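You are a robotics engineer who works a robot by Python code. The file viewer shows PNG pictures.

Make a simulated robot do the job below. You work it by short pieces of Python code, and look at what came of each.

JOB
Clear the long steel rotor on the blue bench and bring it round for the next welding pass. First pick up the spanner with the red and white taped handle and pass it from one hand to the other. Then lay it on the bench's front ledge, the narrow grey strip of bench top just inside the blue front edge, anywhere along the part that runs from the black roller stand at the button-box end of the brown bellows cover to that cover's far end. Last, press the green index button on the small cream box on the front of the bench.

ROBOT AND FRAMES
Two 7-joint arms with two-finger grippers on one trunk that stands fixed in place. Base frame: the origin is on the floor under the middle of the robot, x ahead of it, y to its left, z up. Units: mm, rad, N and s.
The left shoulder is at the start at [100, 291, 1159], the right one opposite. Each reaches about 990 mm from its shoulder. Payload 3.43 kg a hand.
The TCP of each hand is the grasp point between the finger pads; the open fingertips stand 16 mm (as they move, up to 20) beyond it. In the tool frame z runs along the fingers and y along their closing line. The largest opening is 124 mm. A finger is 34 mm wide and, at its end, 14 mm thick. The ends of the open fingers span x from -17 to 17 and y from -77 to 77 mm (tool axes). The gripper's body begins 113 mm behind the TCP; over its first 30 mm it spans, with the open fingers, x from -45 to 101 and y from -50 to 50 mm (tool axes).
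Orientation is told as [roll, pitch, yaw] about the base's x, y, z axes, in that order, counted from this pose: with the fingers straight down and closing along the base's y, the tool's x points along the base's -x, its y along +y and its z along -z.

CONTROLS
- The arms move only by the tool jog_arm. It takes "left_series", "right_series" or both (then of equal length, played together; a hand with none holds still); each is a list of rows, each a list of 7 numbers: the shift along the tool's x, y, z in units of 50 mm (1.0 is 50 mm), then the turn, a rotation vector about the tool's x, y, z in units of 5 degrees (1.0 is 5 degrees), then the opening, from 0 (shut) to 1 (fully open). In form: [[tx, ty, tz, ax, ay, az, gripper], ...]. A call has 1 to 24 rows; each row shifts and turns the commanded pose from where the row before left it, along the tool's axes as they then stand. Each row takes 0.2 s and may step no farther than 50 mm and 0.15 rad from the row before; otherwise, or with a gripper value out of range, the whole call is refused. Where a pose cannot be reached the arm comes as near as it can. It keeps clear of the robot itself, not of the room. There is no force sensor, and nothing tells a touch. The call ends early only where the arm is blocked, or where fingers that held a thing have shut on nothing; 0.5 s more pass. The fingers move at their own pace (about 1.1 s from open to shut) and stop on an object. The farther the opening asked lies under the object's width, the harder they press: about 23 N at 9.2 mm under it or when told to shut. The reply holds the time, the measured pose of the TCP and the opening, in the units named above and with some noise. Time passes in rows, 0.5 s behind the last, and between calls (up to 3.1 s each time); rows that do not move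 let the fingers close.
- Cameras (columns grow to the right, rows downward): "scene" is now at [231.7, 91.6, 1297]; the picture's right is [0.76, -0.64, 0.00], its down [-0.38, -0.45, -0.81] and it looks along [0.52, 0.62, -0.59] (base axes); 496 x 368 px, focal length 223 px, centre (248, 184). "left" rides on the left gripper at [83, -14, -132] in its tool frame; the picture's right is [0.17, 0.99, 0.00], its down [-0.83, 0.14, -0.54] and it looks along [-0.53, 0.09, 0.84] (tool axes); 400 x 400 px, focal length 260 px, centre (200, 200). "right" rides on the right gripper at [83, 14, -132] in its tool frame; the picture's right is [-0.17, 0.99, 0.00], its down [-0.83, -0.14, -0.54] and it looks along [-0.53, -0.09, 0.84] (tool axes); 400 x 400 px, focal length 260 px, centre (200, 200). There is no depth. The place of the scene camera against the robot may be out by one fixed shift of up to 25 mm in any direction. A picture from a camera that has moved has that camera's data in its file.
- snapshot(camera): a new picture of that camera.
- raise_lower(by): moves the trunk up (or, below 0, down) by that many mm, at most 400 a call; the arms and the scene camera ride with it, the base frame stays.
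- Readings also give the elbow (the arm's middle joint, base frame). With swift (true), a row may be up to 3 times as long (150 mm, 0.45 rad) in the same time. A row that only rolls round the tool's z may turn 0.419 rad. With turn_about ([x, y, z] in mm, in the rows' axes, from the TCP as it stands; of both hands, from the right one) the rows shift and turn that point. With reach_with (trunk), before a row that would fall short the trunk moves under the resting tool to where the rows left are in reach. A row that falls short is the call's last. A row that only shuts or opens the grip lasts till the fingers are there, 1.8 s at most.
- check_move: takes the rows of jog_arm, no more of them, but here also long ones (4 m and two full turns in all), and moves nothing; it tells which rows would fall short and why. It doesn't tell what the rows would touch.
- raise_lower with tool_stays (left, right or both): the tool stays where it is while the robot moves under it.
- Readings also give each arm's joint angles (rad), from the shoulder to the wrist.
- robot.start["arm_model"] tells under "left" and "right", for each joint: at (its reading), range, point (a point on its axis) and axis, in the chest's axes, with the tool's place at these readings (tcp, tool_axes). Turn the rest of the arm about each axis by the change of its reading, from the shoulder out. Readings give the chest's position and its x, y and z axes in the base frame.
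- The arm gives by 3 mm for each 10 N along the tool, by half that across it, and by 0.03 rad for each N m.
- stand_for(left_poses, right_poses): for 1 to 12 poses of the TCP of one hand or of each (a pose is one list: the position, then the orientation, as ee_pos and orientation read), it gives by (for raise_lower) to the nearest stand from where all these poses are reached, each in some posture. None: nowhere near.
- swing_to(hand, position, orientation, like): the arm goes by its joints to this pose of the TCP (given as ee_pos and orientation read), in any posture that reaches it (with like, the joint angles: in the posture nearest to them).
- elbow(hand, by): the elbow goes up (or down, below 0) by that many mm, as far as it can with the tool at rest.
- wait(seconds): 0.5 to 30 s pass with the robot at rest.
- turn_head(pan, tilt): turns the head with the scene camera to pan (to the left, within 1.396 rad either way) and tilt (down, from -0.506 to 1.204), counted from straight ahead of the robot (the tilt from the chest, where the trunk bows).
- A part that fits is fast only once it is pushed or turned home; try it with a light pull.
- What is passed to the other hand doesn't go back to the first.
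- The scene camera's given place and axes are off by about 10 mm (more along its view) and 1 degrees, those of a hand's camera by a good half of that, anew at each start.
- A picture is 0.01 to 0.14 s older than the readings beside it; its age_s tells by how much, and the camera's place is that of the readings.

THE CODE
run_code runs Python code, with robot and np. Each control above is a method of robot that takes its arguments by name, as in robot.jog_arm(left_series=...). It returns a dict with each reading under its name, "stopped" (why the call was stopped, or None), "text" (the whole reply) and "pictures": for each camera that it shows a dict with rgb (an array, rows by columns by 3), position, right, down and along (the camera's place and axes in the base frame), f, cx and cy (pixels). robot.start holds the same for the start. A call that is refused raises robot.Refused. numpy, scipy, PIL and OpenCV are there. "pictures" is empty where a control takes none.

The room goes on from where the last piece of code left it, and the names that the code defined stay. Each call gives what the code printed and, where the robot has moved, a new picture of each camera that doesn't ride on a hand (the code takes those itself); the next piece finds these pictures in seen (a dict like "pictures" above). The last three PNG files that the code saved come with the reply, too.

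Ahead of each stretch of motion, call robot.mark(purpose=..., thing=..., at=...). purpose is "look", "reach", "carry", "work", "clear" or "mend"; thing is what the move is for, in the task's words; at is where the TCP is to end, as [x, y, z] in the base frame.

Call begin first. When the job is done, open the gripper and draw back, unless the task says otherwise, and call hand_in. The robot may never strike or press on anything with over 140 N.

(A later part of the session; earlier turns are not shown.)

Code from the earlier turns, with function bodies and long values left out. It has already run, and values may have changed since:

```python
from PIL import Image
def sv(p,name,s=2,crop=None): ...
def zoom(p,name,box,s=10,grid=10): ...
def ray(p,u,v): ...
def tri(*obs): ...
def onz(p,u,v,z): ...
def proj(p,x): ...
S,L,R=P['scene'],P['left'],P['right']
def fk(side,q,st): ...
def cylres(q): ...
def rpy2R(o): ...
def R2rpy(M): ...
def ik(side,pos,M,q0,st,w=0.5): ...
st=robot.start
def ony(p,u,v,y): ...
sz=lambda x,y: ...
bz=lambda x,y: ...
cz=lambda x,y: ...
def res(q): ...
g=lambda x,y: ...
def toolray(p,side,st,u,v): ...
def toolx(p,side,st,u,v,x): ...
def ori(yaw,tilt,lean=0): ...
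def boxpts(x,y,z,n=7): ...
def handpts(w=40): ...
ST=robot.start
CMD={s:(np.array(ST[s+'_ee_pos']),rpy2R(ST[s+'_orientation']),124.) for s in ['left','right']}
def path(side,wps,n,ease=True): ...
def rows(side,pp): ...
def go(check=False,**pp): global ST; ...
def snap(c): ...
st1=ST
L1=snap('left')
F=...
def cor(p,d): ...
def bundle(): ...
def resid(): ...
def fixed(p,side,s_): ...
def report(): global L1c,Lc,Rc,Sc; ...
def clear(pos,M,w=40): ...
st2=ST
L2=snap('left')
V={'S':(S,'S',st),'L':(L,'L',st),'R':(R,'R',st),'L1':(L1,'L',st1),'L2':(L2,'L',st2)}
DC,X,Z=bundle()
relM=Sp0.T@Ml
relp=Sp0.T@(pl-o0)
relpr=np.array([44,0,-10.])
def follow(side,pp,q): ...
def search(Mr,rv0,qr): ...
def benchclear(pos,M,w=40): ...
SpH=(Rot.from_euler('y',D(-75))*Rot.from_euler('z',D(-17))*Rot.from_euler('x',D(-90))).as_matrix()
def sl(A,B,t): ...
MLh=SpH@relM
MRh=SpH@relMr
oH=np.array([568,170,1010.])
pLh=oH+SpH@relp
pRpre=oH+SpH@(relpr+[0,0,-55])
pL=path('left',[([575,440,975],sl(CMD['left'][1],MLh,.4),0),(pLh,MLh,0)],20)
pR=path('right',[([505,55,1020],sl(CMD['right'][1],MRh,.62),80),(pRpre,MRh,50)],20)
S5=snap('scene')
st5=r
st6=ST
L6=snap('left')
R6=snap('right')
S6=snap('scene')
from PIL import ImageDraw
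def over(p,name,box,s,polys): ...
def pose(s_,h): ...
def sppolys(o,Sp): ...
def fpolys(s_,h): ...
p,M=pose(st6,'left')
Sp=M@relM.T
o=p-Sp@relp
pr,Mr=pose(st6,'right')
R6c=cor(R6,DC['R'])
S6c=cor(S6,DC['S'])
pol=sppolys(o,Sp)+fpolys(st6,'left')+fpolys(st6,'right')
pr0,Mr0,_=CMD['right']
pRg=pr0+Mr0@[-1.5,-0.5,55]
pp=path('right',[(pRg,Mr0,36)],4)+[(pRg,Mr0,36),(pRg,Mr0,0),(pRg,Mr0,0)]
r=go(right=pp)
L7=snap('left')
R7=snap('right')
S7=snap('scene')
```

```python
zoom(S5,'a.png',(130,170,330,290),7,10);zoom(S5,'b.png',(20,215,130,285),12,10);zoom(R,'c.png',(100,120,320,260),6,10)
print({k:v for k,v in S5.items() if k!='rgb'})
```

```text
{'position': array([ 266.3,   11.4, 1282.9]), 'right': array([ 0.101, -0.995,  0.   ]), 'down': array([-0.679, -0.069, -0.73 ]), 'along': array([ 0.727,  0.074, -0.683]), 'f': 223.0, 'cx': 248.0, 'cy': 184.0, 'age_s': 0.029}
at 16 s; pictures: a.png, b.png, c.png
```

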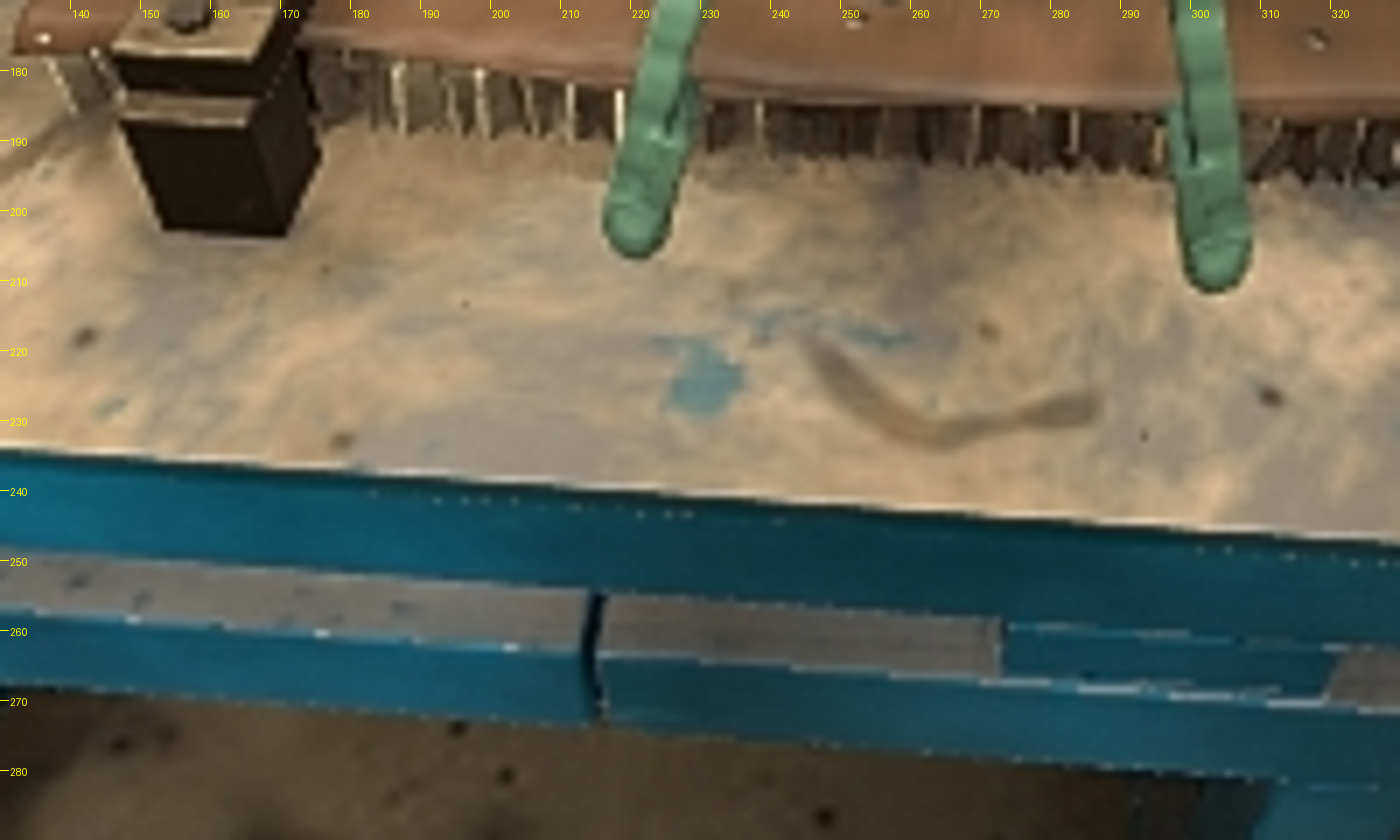

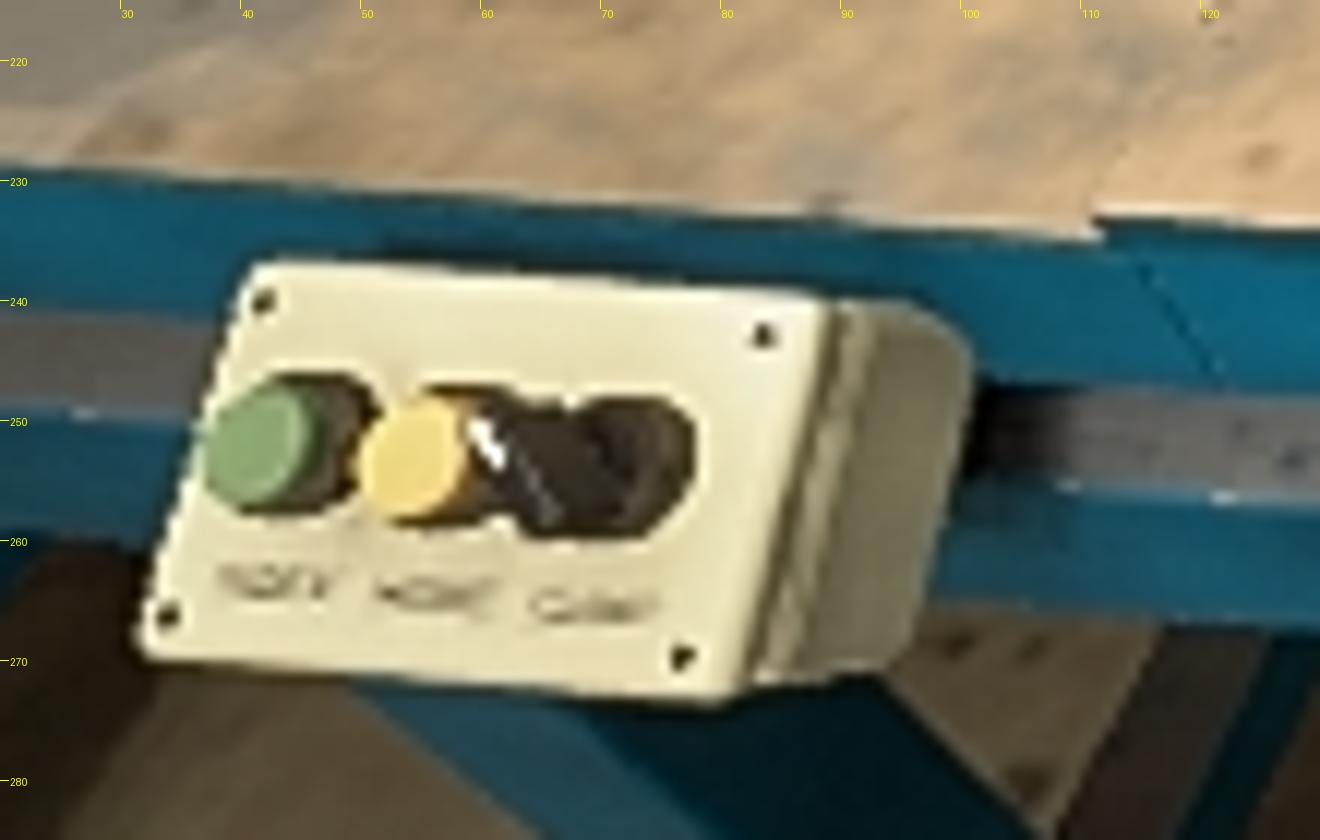

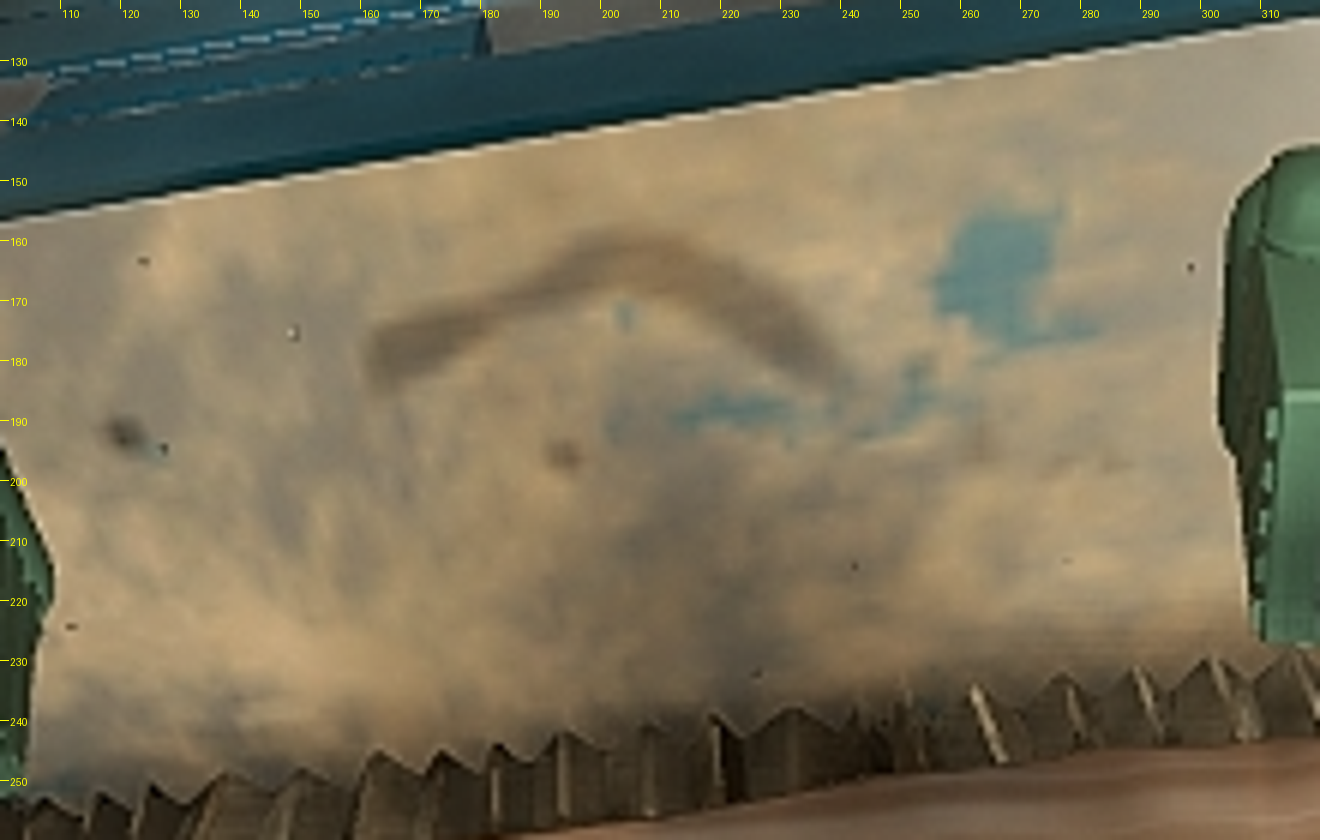

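```python
V['S5']=(S5,'S',st5)
for n,a in {'q1':(271.3,217),'q2':(178.7,232.7),'green':(41.3,252.2),'yellow':(54.2,253.2),'s1':(41.9,240.1),'s2':(83.6,242.8),'s3':(76.8,269.7),'s4':(34,266.2)}.items(): F[n][1]['S5']=a
F['q5']=(1,{'S5':(311.3,226.5),'R':(120.7,192.2)});F['q6']=(1,{'S5':(293.5,232),'R':(148.8,175.5)})
F['q7']=(1,{'S5':(142.1,218),'S':(295.3,234.3),'L':(63.7,158.2)});F['q8']=(1,{'S5':(196.5,213.3),'R':(343.5,169.4)})
F['gin']=(None,{'S':(343,312.7),'R':(279.7,113),'S5':(215.5,254.6)});F['gout']=(None,{'S':(337.2,321),'R':(279.5,103.3),'S5':(214.3,263)})
DC,X,Z=bundle()
print({k:X[k].round(1) for k in ['gin','gout','green','yellow','s1','s2','s3','s4','q7']})
Rc=cor(R,DC['R']);S5c=cor(S5,DC['S'])
print('edge',[onz(Rc,*a,Z[1]) for a in [(100,156.8),(230,136.5),(320,122.3)]],'bellows',onz(Rc,200,243,Z[1]),'stands',onz(S5c,171,203.6,Z[1]),onz(S5c,340.5,213.5,Z[1]))
```

```text
cams [[-11.317  11.754  -1.074   0.003   0.014   0.012]
 [  3.933  -1.575  -3.942  -0.003   0.009   0.005]
 [  0.497   0.567   8.924  -0.006  -0.004  -0.005]] z [795.196 811.162] [2.098 2.555] finger [ 12.243  55.267 -22.019  62.858   4.456  30.378 -16.101  29.423  11.454] rms 0.7971393678907837 6.388111257889619
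{'gin': array([558.1, 134.5, 718.1]), 'gout': array([550.2, 139.3, 689.4]), 'green': array([494.7, 543. , 783.6]), 'yellow': array([494. , 509. , 784.3]), 's1': array([525.3, 564.6, 786.1]), 's2': array([525.4, 453.5, 787.8]), 's3': array([472.3, 453.3, 754.9]), 's4': array([471.8, 563.7, 754.5]), 'q7': array([596.2, 327.8, 810.9])}
edge [array([ 548.3, -122.7,  811.2]), array([548.5,  48.9, 811.2]), array([548.5, 158.4, 811.2])] bellows [718.5 -17.5 811.2] stands [655.8 269.9 811.2] [ 658.9 -193.8  811.2]
at 16 s; pictures: none, as the robot has not moved
```

```python
MP=ori(-90,0);MB=ori(0,31.5);nB=-MB[:,2];gB=np.array([493.,543.5,785.5])
pl0,Ml0,_=CMD['left']
N=20
pL=[(pl0,Ml0,45)]+path('left',[(pl0+Ml0@[4,0,-45],Ml0,45),([490,400,975],sl(Ml0,MB,.6),25),(gB+75*nB,MB,0)],N)
pR=[CMD['right']]*3+path('right',[([580,95,975],sl(CMD['right'][1],MP,.6),0),([597,60,872],MP,0)],N-2)
for pp in (pL,pR): print([int(clear(*p).min()) for p in pp],[int(benchclear(*p).min()) for p in pp])
print([int((p+M@[-146,0,15])[2]) for p,M,w in pR])
r=go(True,left=pL,right=pR)
r=go(True,left=pL+[(gB+40*nB,MB,0),(gB+10*nB,MB,0)],right=pR+[(np.array([597,60,850]),MP,0),(np.array([597,60,822]),MP,0)])
print(follow('left',pL,ST['left_joint angles']),follow('right',pR,ST['right_joint angles']))
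```

```text
[82, 101, 99, 102, 113, 125, 142, 155, 161, 162, 167, 174, 183, 193, 205, 219, 232, 246, 263, 269, 270] [68, 67, 64, 62, 73, 87, 103, 114, 124, 135, 139, 136, 132, 126, 118, 110, 101, 88, 76, 70, 69]
[86, 86, 86, 87, 81, 75, 72, 71, 70, 71, 73, 76, 78, 82, 77, 65, 55, 48, 45, 45, 45] [68, 68, 68, 68, 72, 89, 112, 137, 159, 167, 162, 152, 142, 131, 119, 105, 90, 73, 56, 45, 41]
[915, 915, 915, 912, 906, 897, 889, 883, 877, 872, 868, 866, 865, 866, 865, 865, 863, 861, 859, 857, 857]
left_series max step 27.2 0.122
right_series max step 19.9 0.118
right hand would fall short: row 20 (row 20: the arm would meet the robot's body; short by 13.0 mm and 0.07 rad; no clear posture reaches the last pose from here; it does with the tool turned by [0.192, 0.192, 0.0] rad about the base axes; with reach_with the robot looks for a place from which the rows are in reach)
left_series max step 35.0 0.122
right_series max step 28.0 0.118
right hand would fall short: row 20 (row 20: the arm would meet the robot's body; short by 13.0 mm and 0.07 rad; the last pose is in reach with the trunk moved by -150.0 mm; with reach_with the robot looks for a place from which the rows are in reach)
(array([-0.  ,  1.18,  0.81,  2.3 , -1.38, -0.37,  1.93]), np.float64(0.0), array([  45.,  655., 1045.])) (array([ 2.37, -0.19, -1.77,  1.12, -1.43,  0.27, -1.83]), np.float64(0.0), array([ 467., -187., 1222.]))
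at 16 s; pictures: scene
```

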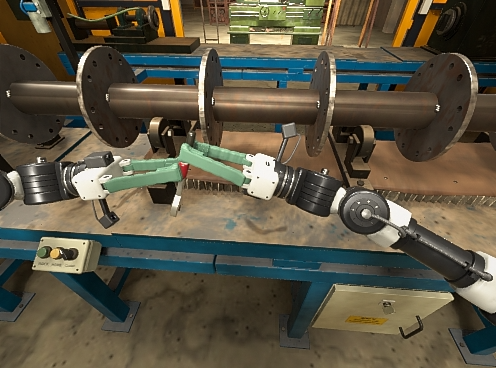

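```python
for yP in [-10,-40,-70]:
    pR=[CMD['right']]*3+path('right',[([575,yP*.6+55,975],sl(CMD['right'][1],MP,.6),0),([595,yP,872],MP,0)],N-2)
    print(yP,min(int(clear(*p).min()) for p in pR),min(int(benchclear(*p).min()) for p in pR),follow('right',pR,ST['right_joint angles']))
    r=go(True,left=pL+[(gB+40*nB,MB,0),(gB+10*nB,MB,0)],right=pR+[(np.array([595,yP,850]),MP,0),(np.array([595,yP,818]),MP,0)])
```

```text
-10 58 41 (array([ 2.35,  0.01, -1.73,  1.35, -1.46,  0.2 , -1.8 ]), np.float64(0.0), array([ 481., -264., 1220.]))
left_series max step 35.0 0.122
right_series max step 32.0 0.118
every row is in reach
-40 48 41 (array([ 2.35,  0.09, -1.71,  1.43, -1.47,  0.18, -1.81]), np.float64(0.0), array([ 482., -294., 1219.]))
left_series max step 35.0 0.122
right_series max step 32.0 0.118
every row is in reach
-70 44 41 (array([ 2.35,  0.17, -1.72,  1.5 , -1.47,  0.17, -1.81]), np.float64(0.0), array([ 481., -323., 1219.]))
left_series max step 35.0 0.122
right_series max step 32.0 0.118
every row is in reach
at 16 s; pictures: scene
```

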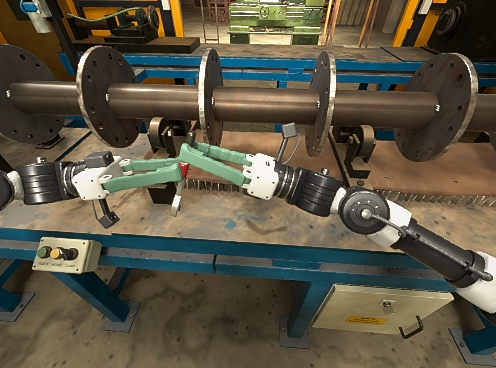

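```python
pb=pl0+Ml0@[3,0,-40]
robot.mark(purpose='clear',thing='spanner, now in the right hand',at=pb.round().tolist())
pL=[(pl0,Ml0,45)]+path('left',[(pb,Ml0,45)],3)
r=go(left=pL);st8=ST
R8=snap('right');S8=snap('scene')
zoom(R8,'a.png',(0,0,400,400),3,20);zoom(S8,'c.png',(150,120,260,225),11,10)
```

```text
left err [0.1 0.7 0.6] [-0.001  0.004 -0.001]
None
t: 17.4
left_ee_pos: [560.9, 226.8, 1006.2]
left_orientation: [-1.894, -1.296, 0.456]
left_width: 44.7
left_joint angles: [0.993, 0.967, -0.318, 1.833, -0.714, 0.792, 1.19]
left_elbow: [213.9, 600.5, 960.9]
right_ee_pos: [576.6, 147.6, 1044.9]
right_orientation: [-2.397, 1.178, 2.281]
right_width: 21.0
right_joint angles: [1.452, 0.342, -1.079, 1.709, -0.188, 0.328, -1.895]
right_elbow: [385.1, -394.9, 922.8]
left joints allow a turn about the tool's z of: [4.363, -1.92]
trunk travel left (down, up): [-310.0, 281.0]
chest position: [84.0, 0.0, 1172.1]
chest axes: [[0.8181, 0.0, -0.5751], [0.0, 1.0, 0.0], [0.5751, 0.0, 0.8181]]
head pan, tilt: [0.101, 0.752]
at 17 s; pictures: scene, a.png, c.png
```

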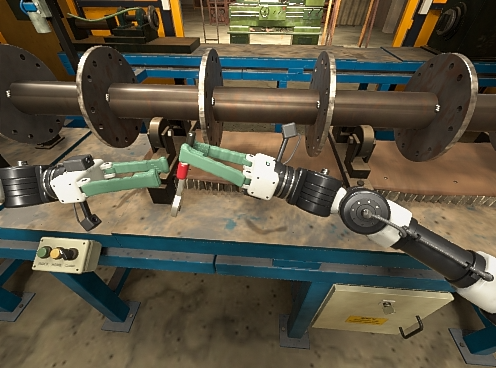

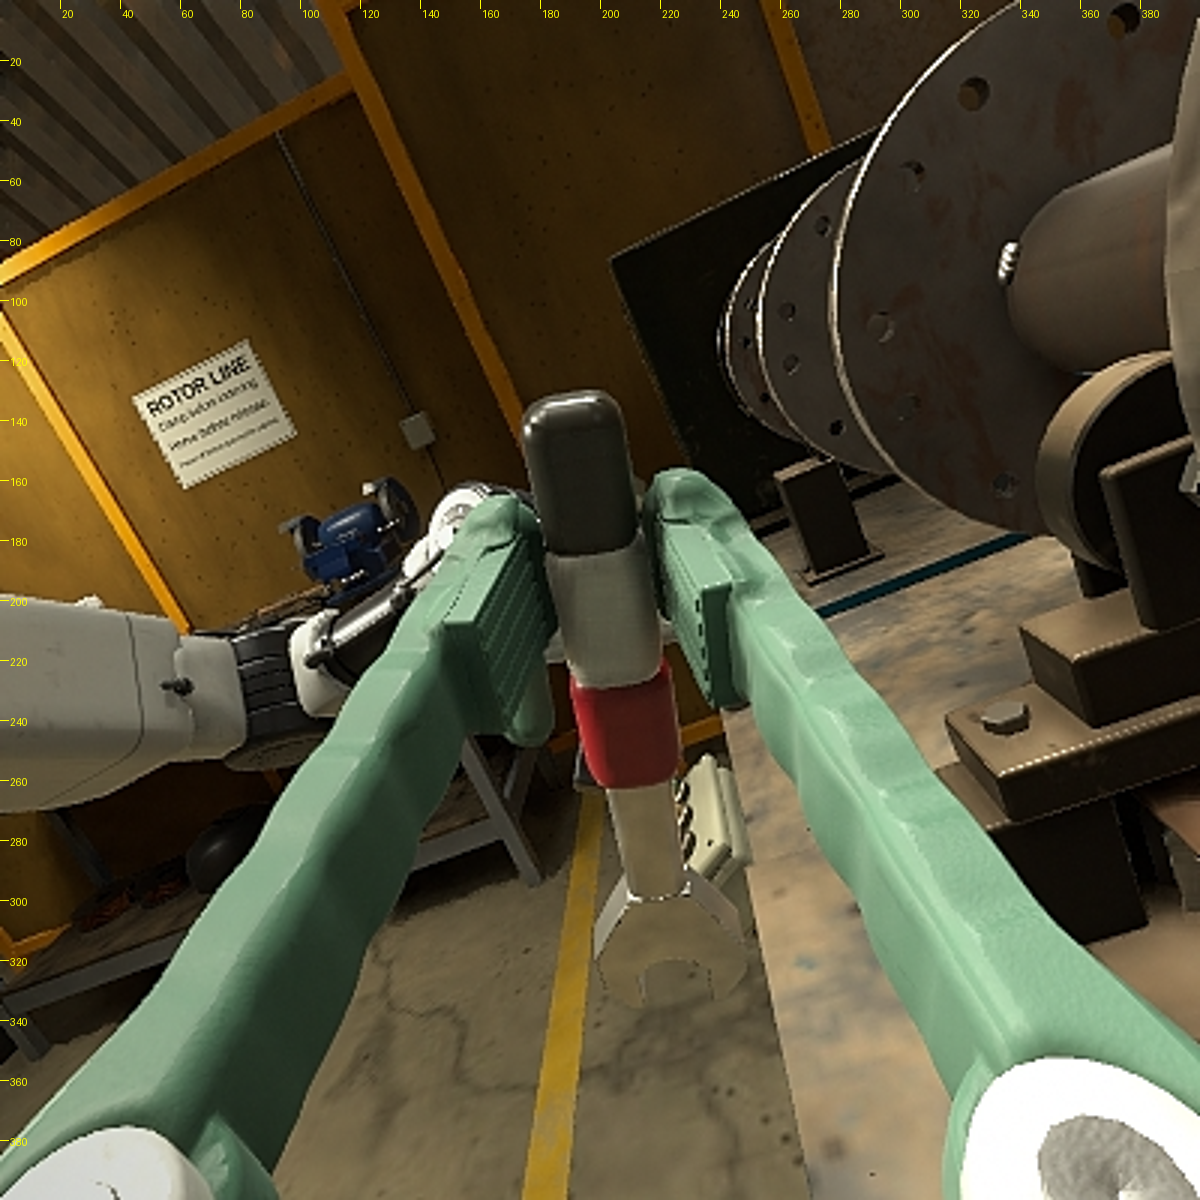

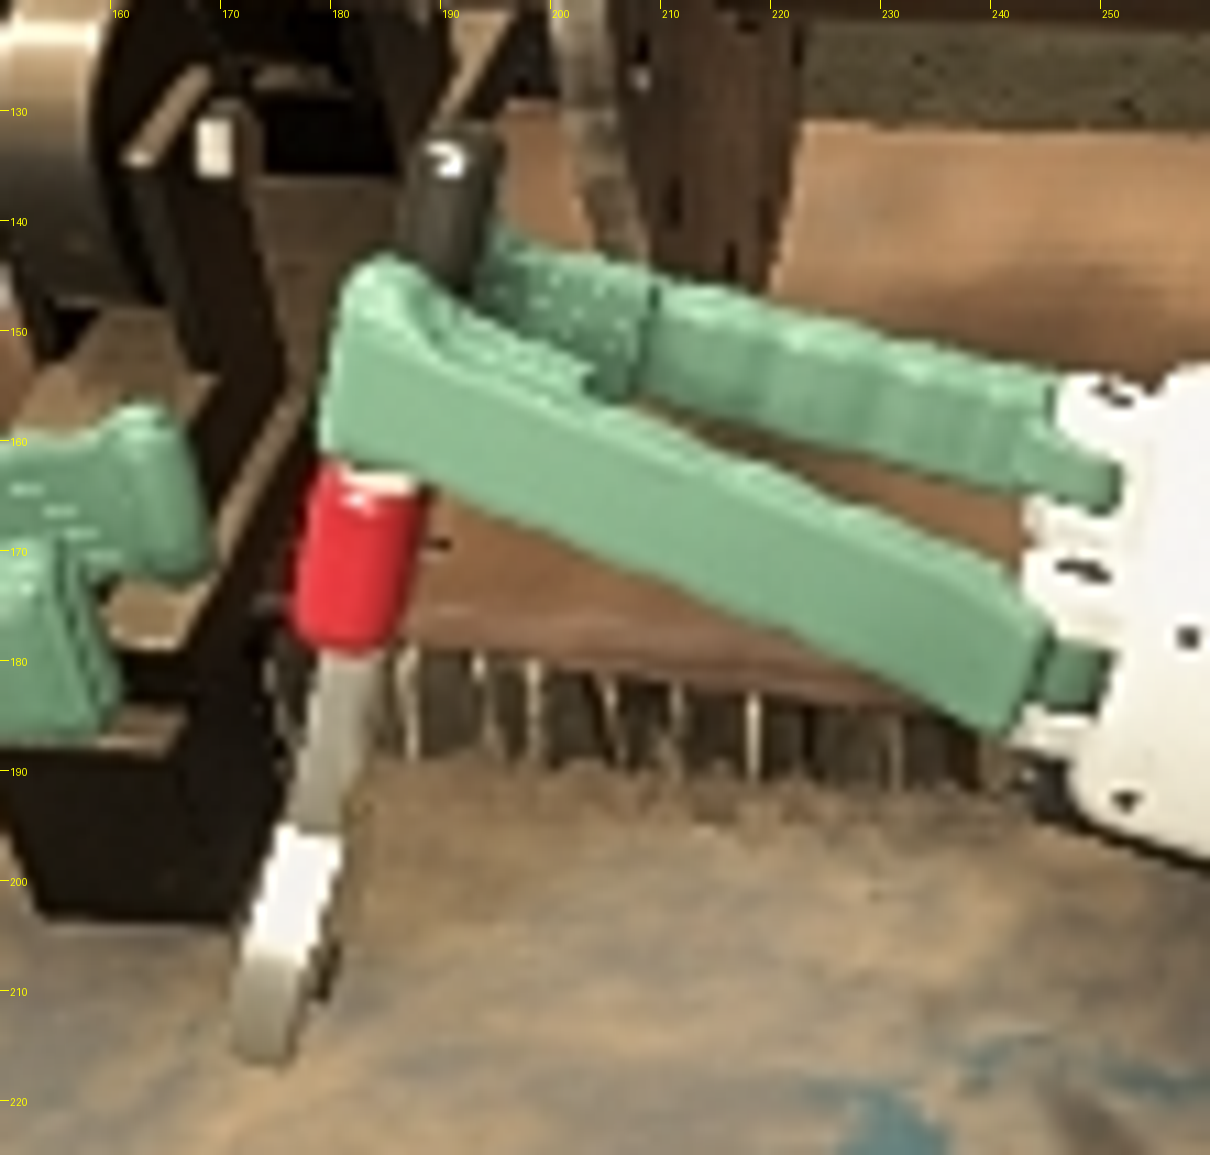

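```python
yP=-25;N=18
pL=path('left',[([490,400,975],sl(Ml0,MB,.55),25),(gB+75*nB,MB,0)],N)
pR=path('right',[([575,yP*.6+55,980],sl(CMD['right'][1],MP,.6),0),([595,yP,868],MP,0)],N)
for pp in (pL,pR): print(min(int(clear(*p).min()) for p in pp),min(int(benchclear(*p).min()) for p in pp))
r=go(True,left=pL,right=pR)
assert 'every row is in reach' in r['text']
robot.mark(purpose='carry',thing="spanner, to the bench's front ledge",at=[595,yP,828])
r=go(left=pL,right=pR);st9=ST
L9=snap('left');R9=snap('right');S9=snap('scene')
zoom(R9,'a.png',(0,0,400,400),3,20);zoom(L9,'b.png',(0,0,400,400),3,20);zoom(S9,'c.png',(210,140,360,260),8,10)
```

```text
105 66
52 37
left_series max step 26.4 0.116
right_series max step 23.5 0.118
every row is in reach
left err [-0.3  0.9  0.4] [-0.001 -0.     0.001]
right err [-0.7 -0.1  0.9] [0.001 0.    0.002]
None
t: 21.5
left_ee_pos: [453.5, 544.4, 849.8]
left_orientation: [-0.001, -0.55, 0.002]
left_width: 0.0
left_joint angles: [-0.253, 1.25, 0.951, 2.307, -1.239, -0.349, 1.944]
left_elbow: [37.7, 661.2, 1079.7]
right_ee_pos: [594.3, -25.1, 868.9]
right_orientation: [0.0, 0.001, -1.569]
right_width: 21.0
right_joint angles: [2.496, 0.019, -1.958, 1.454, -1.227, 0.353, -1.709]
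right_elbow: [470.1, -269.3, 1264.2]
left joints allow a turn about the tool's z of: [4.887, -1.047]
right joints allow a turn about the tool's z of: [4.712, -1.396]
trunk travel left (down, up): [-310.0, 281.0]
chest position: [83.1, -0.4, 1170.8]
chest axes: [[0.817, -0.0001, -0.5766], [0.0, 1.0, 0.0], [0.5766, 0.0, 0.817]]
head pan, tilt: [0.101, 0.752]
at 21 s; pictures: scene, a.png, b.png, c.png
```

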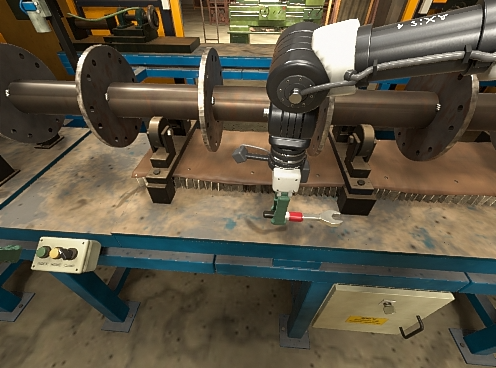

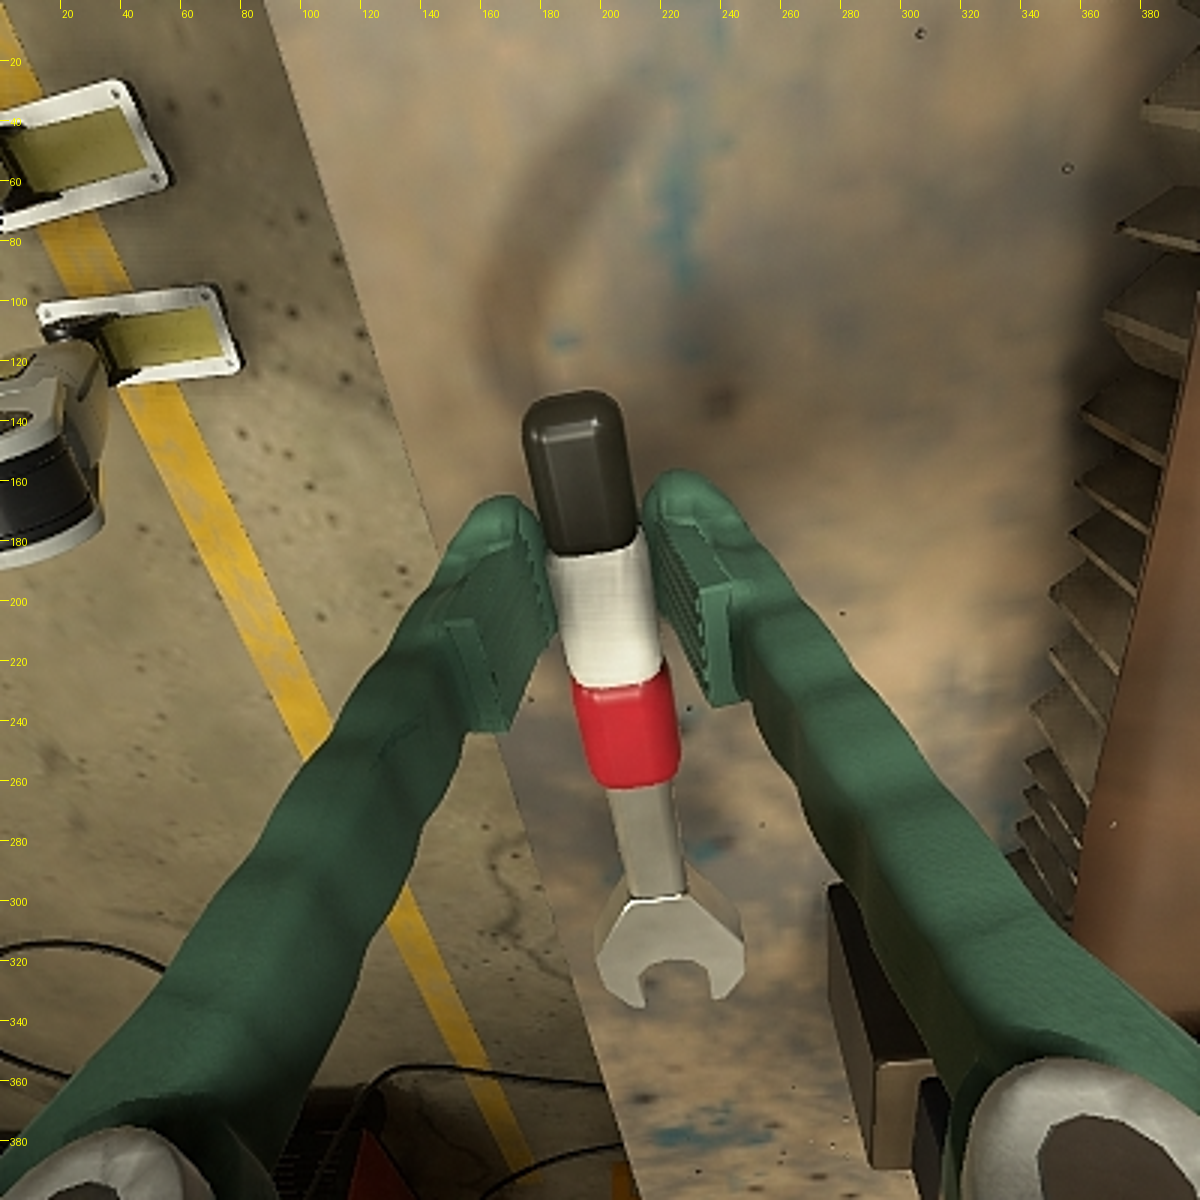

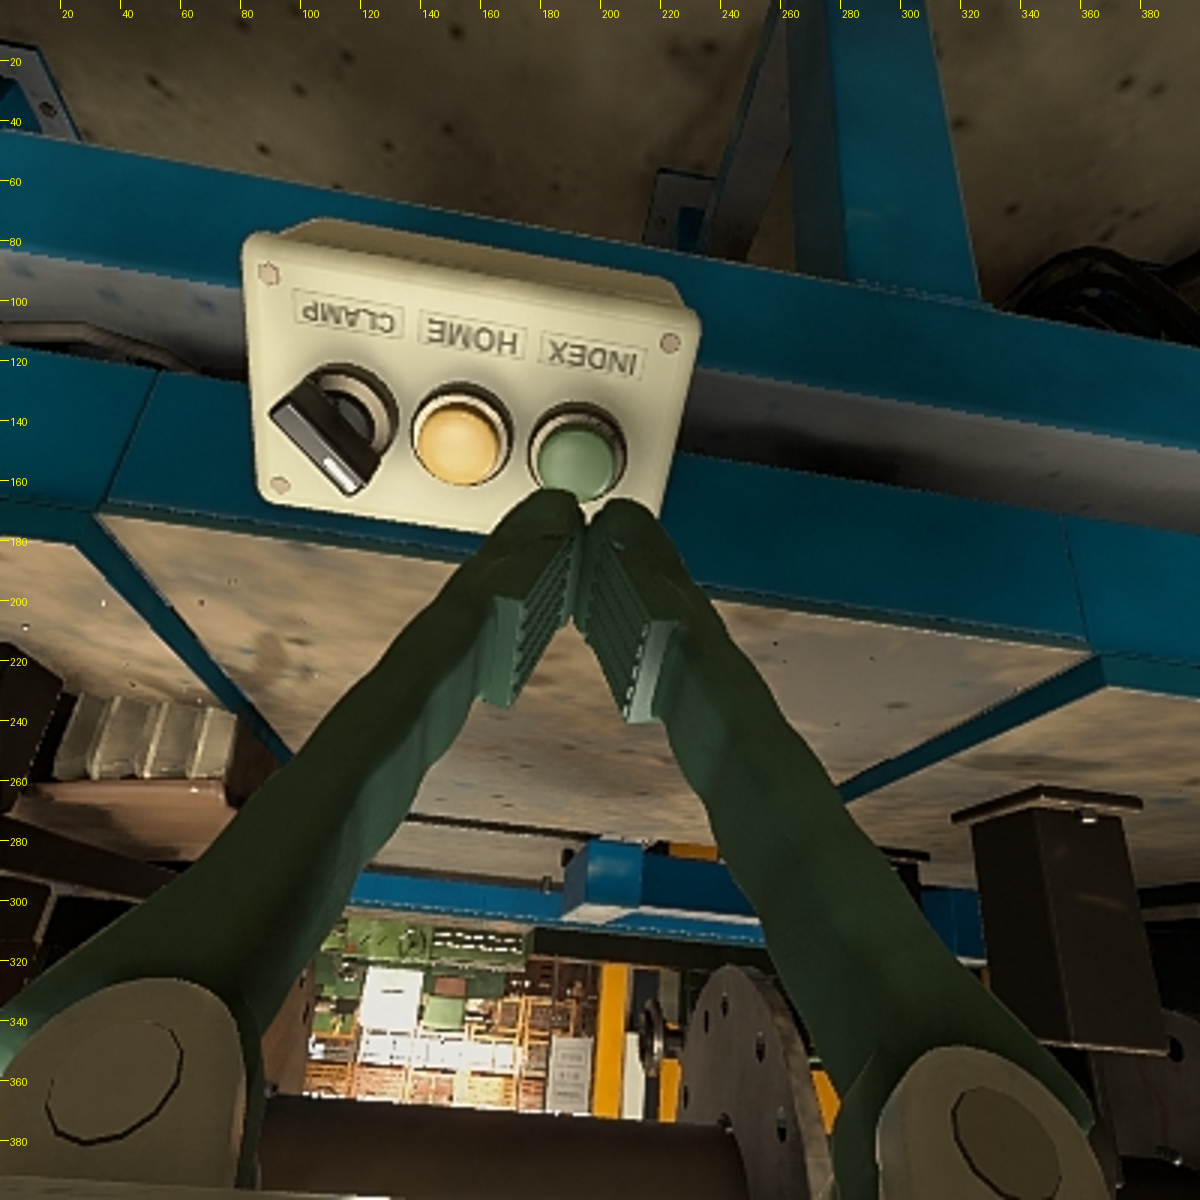

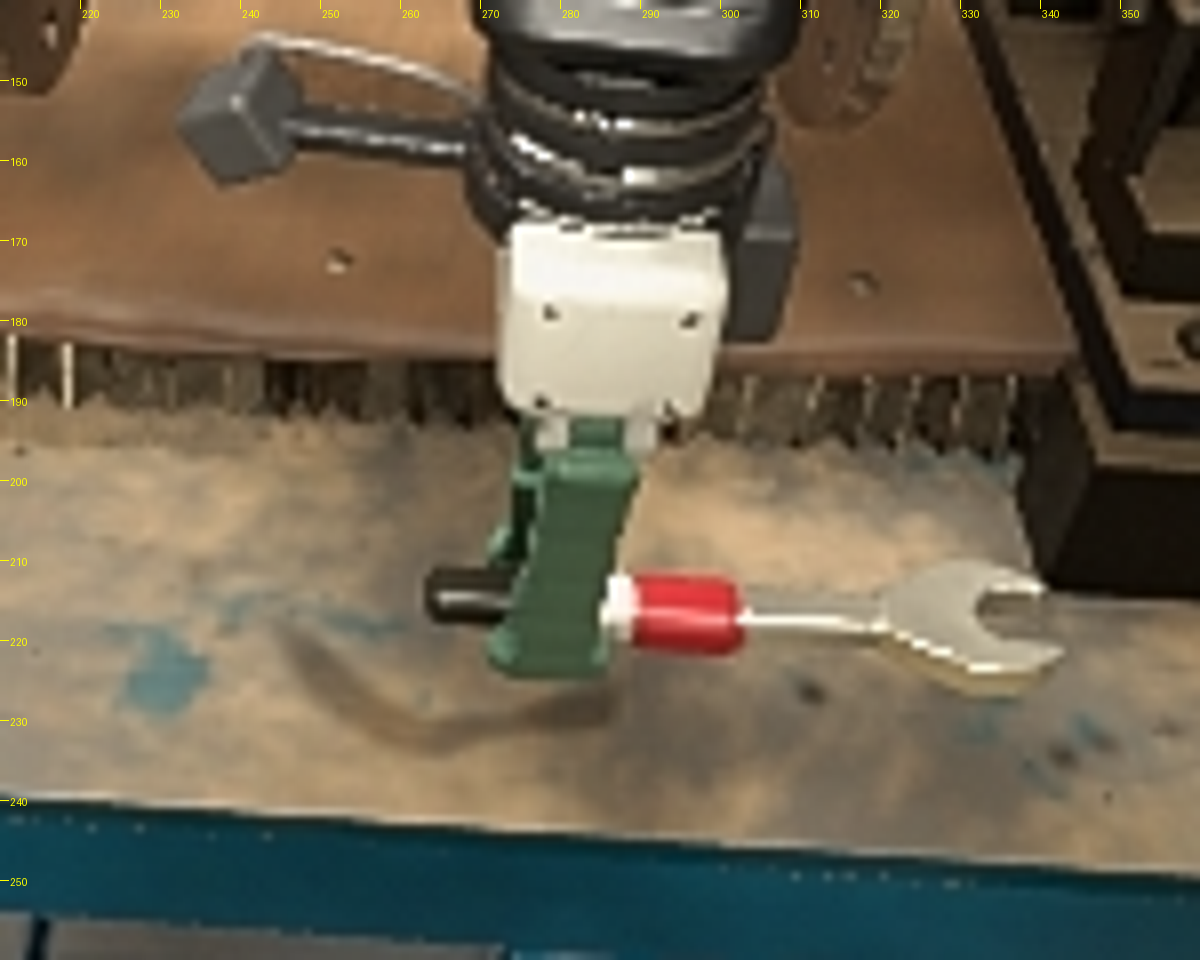

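```python
for n,a in {'q1':(240,132.5),'q5':None}.items():
    if a:F[n][1]['R9']=a
F['q9']=(1,{'R':(242.5,214.2),'R9':(306.8,11.2)});F['q10']=(1,{'R':(226.3,232.2),'R9':(355.8,56.2)});F['q11']=(1,{'R':(111.9,224.3),'R9':(280.8,204.3)})
F['q12']=(1,{'R':(127.4,194.6),'R9':(229.7,236.2)});F['q13']=(1,{'R':(204.3,172.5),'R9':(188,113.8)})
for n,a in {'green':(192,154.7),'yellow':(152.6,149),'s2':(93.3,161.5),'s3':(89.5,91.2),'s4':(223.5,114.4)}.items():F[n][1]['L9']=a
F.pop('gin',None);F.pop('gout',None)
views={'L':(L,'left',st),'L1':(L1,'left',st1),'L2':(L2,'left',st2),'L9':(L9,'left',st9),'R':(R,'right',st),'R9':(R9,'right',st9)}
for fx in (False,True):
    for k,(p,h,s_) in views.items(): V[k]=(fixed(p,h,s_) if fx else p,h[0].upper(),s_)
    DC,X,Z=bundle()
    print({k:X[k].round(1) for k in ['green','yellow','s1','s2','s3','s4']})
    R9c=cor(V['R9'][0],DC['R']);print('edge',[onz(R9c,*a,Z[1]) for a in [(89,0),(145,179),(213.5,399)]])
    p,M=pose(st9,'left');print('button in tool',M.T@(X['green']-p))
```

```text
cams [[-10.262  11.466  -0.801   0.002   0.011   0.015]
 [  3.947  -1.019  -5.174  -0.002   0.009   0.005]
 [  0.295   2.162   7.562   0.001  -0.002  -0.004]] z [796.408 811.974] [1.867 1.926] finger [ 12.268  55.453 -22.812  63.172   3.944  30.459 -17.075  29.537  10.768] rms 5.67400475419231 105.61826320986192
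{'green': array([493.4, 542.5, 786.9]), 'yellow': array([492.7, 508.7, 787.8]), 's1': array([524.1, 564.4, 788.8]), 's2': array([524.3, 453.6, 789.6]), 's3': array([471.2, 453.6, 757.1]), 's4': array([470.7, 563.7, 757.5])}
edge [array([547.7,  80.4, 812. ]), array([547.6, -34.6, 812. ]), array([ 546.8, -445.4,  812. ])]
button in tool [-1.14  -1.863 74.432]
cams [[-9.41  10.104 -2.361  0.002  0.01   0.016]
 [ 3.329  0.783 -6.704 -0.002  0.008  0.005]
 [ 0.558  0.915  4.98  -0.002 -0.003 -0.004]] z [798.369 813.076] [2.052 2.001] finger [ 12.339  55.868 -22.937  63.55    3.828  30.391 -19.067  29.476   8.756] rms 5.648404956653225 105.12751641386771
{'green': array([492.8, 542.7, 788.9]), 'yellow': array([492.1, 508.8, 789.7]), 's1': array([523.3, 564.2, 791. ]), 's2': array([523.6, 453.6, 791.6]), 's3': array([470.6, 453.6, 758.8]), 's4': array([470.1, 563.9, 759.3])}
edge [array([547.9,  80.4, 813.1]), array([547.7, -35.3, 813.1]), array([ 546.4, -451.7,  813.1])]
button in tool [-1.622 -1.729 72.472]
at 21 s; pictures: none, as the robot has not moved
```

```python
print([(n,v) for n in F for v,a in F[n][1].items() if np.linalg.norm(proj(cor(V[v][0],DC[V[v][1]]),X[n])-a)>5])
pR=path('right',[([596,yP,830],MP,0)],5)
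r=go(right=pR);st10=ST
R10=snap('right');S10=snap('scene')
zoom(R10,'a.png',(0,0,400,400),3,20);zoom(S10,'c.png',(210,150,360,270),8,10)
```

```text
[('q11', 'R')]
right err [-1.1  0.8  1. ] [-0.001 -0.001  0.002]
None
t: 22.8
left_ee_pos: [453.3, 544.2, 850.3]
left_orientation: [-0.001, -0.55, 0.002]
left_width: 0.0
left_joint angles: [-0.253, 1.251, 0.949, 2.307, -1.237, -0.349, 1.944]
left_elbow: [40.1, 664.5, 1081.9]
right_ee_pos: [594.9, -24.2, 831.0]
right_orientation: [0.001, -0.001, -1.569]
right_width: 21.0
right_joint angles: [2.433, 0.01, -1.986, 1.44, -1.194, 0.297, -1.707]
right_elbow: [474.7, -268.1, 1240.4]
right joints allow a turn about the tool's z of: [4.712, -1.047]
trunk travel left (down, up): [-310.0, 281.0]
chest position: [83.5, 0.4, 1171.2]
chest axes: [[0.8174, 0.0, -0.5761], [0.0, 1.0, 0.0], [0.5761, 0.0, 0.8174]]
head pan, tilt: [0.101, 0.752]
at 23 s; pictures: scene, a.png, c.png
```

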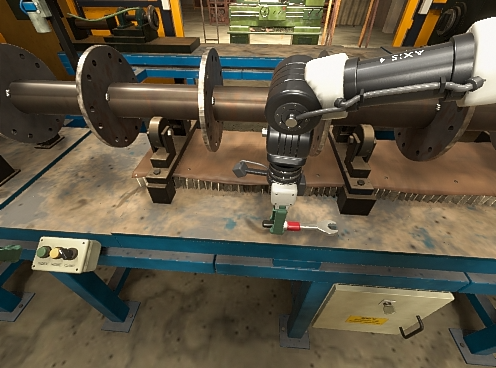

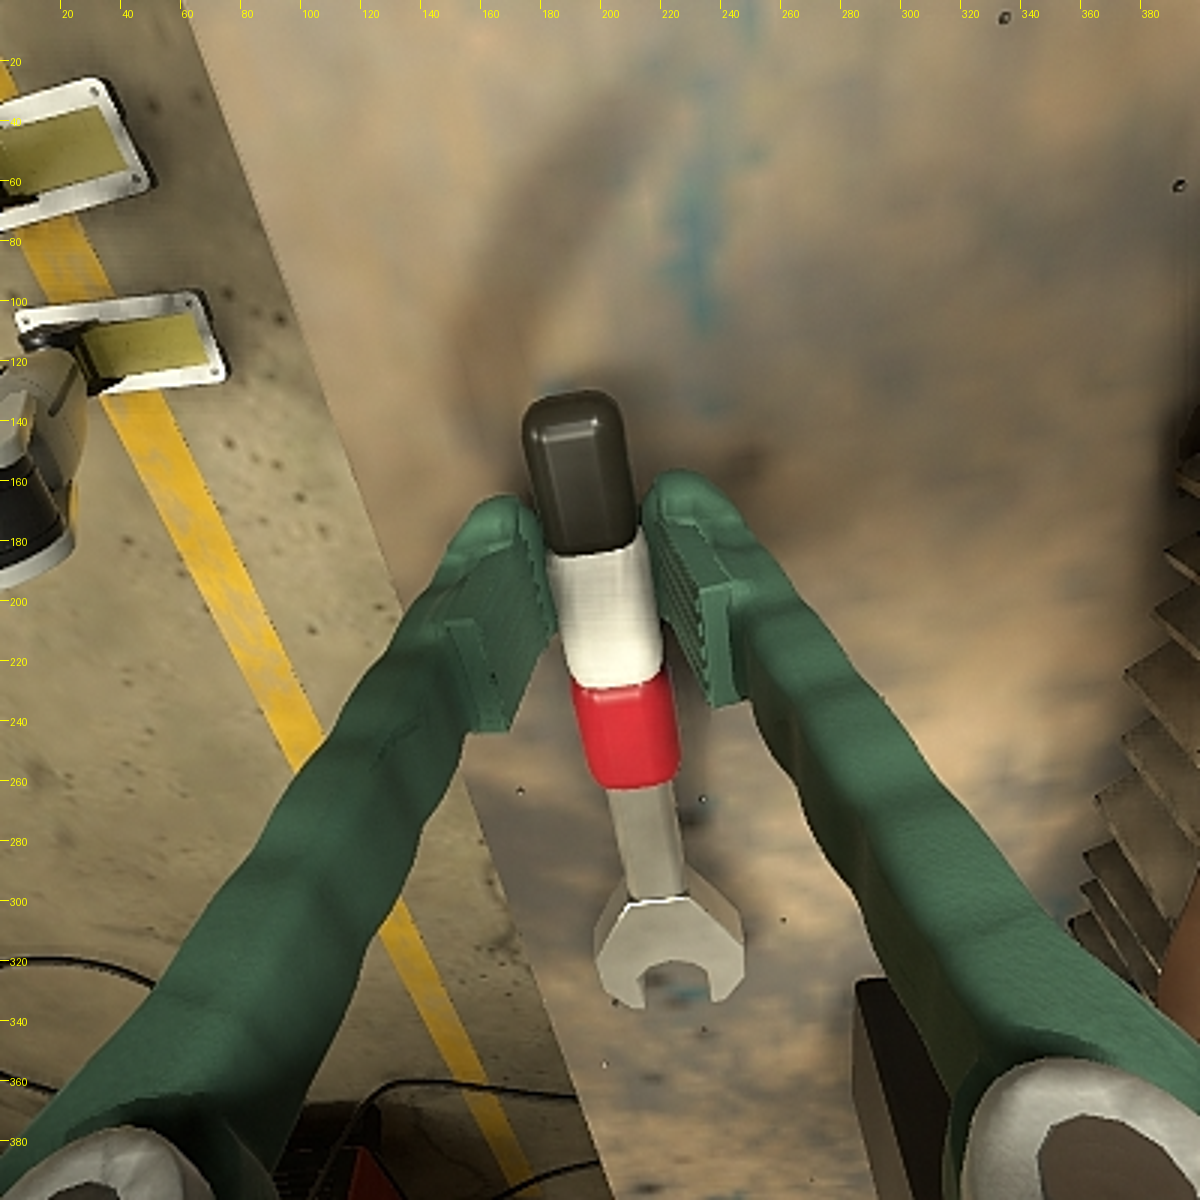

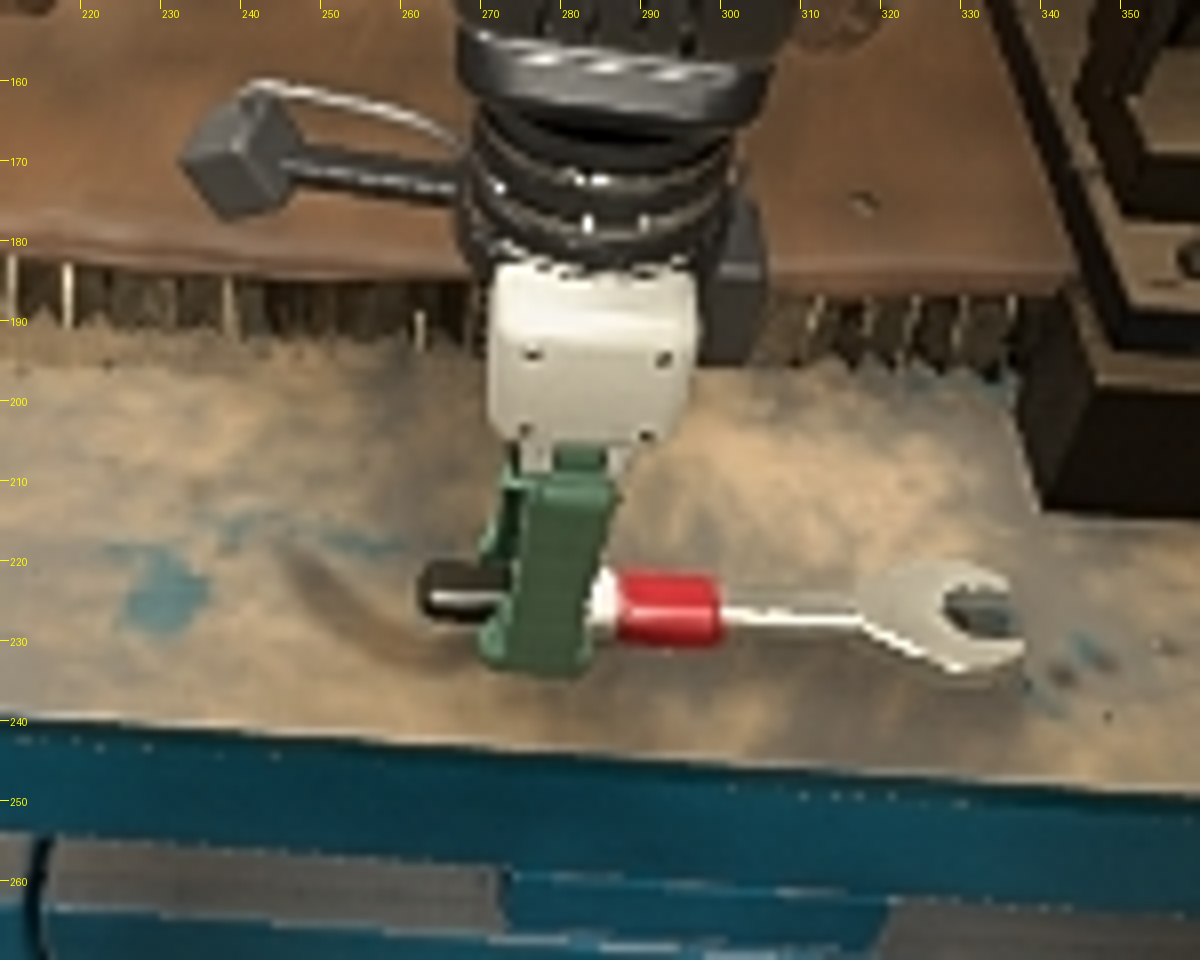

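```python
r=go(right=[(np.array([596,yP,827.]),MP,0)]);st11=ST
R11=snap('right');S11=snap('scene')
print(R10['position'],R11['position'])
zoom(R11,'a.png',(0,0,400,400),3,20)
```

```text
right err [-1.3  1.   3.5] [-0.006 -0.005  0.001]
None
t: 23.2
left_ee_pos: [452.9, 543.1, 849.8]
left_orientation: [-0.002, -0.55, 0.003]
left_width: 0.0
left_joint angles: [-0.253, 1.251, 0.949, 2.306, -1.237, -0.349, 1.944]
left_elbow: [40.1, 664.5, 1081.9]
right_ee_pos: [594.7, -24.0, 830.5]
right_orientation: [0.005, -0.006, -1.57]
right_width: 21.0
right_joint angles: [2.431, 0.007, -1.988, 1.44, -1.194, 0.293, -1.707]
right_elbow: [475.7, -265.4, 1239.4]
right joints allow a turn about the tool's z of: [4.712, -1.047]
trunk travel left (down, up): [-310.0, 281.0]
chest position: [83.0, 0.4, 1171.3]
chest axes: [[0.8177, 0.0, -0.5757], [0.0, 1.0, 0.0], [0.5757, 0.0, 0.8177]]
head pan, tilt: [0.101, 0.752]
[607.2  60.6 963.9] [605.9  60.9 962.6]
at 23 s; pictures: scene, a.png
```

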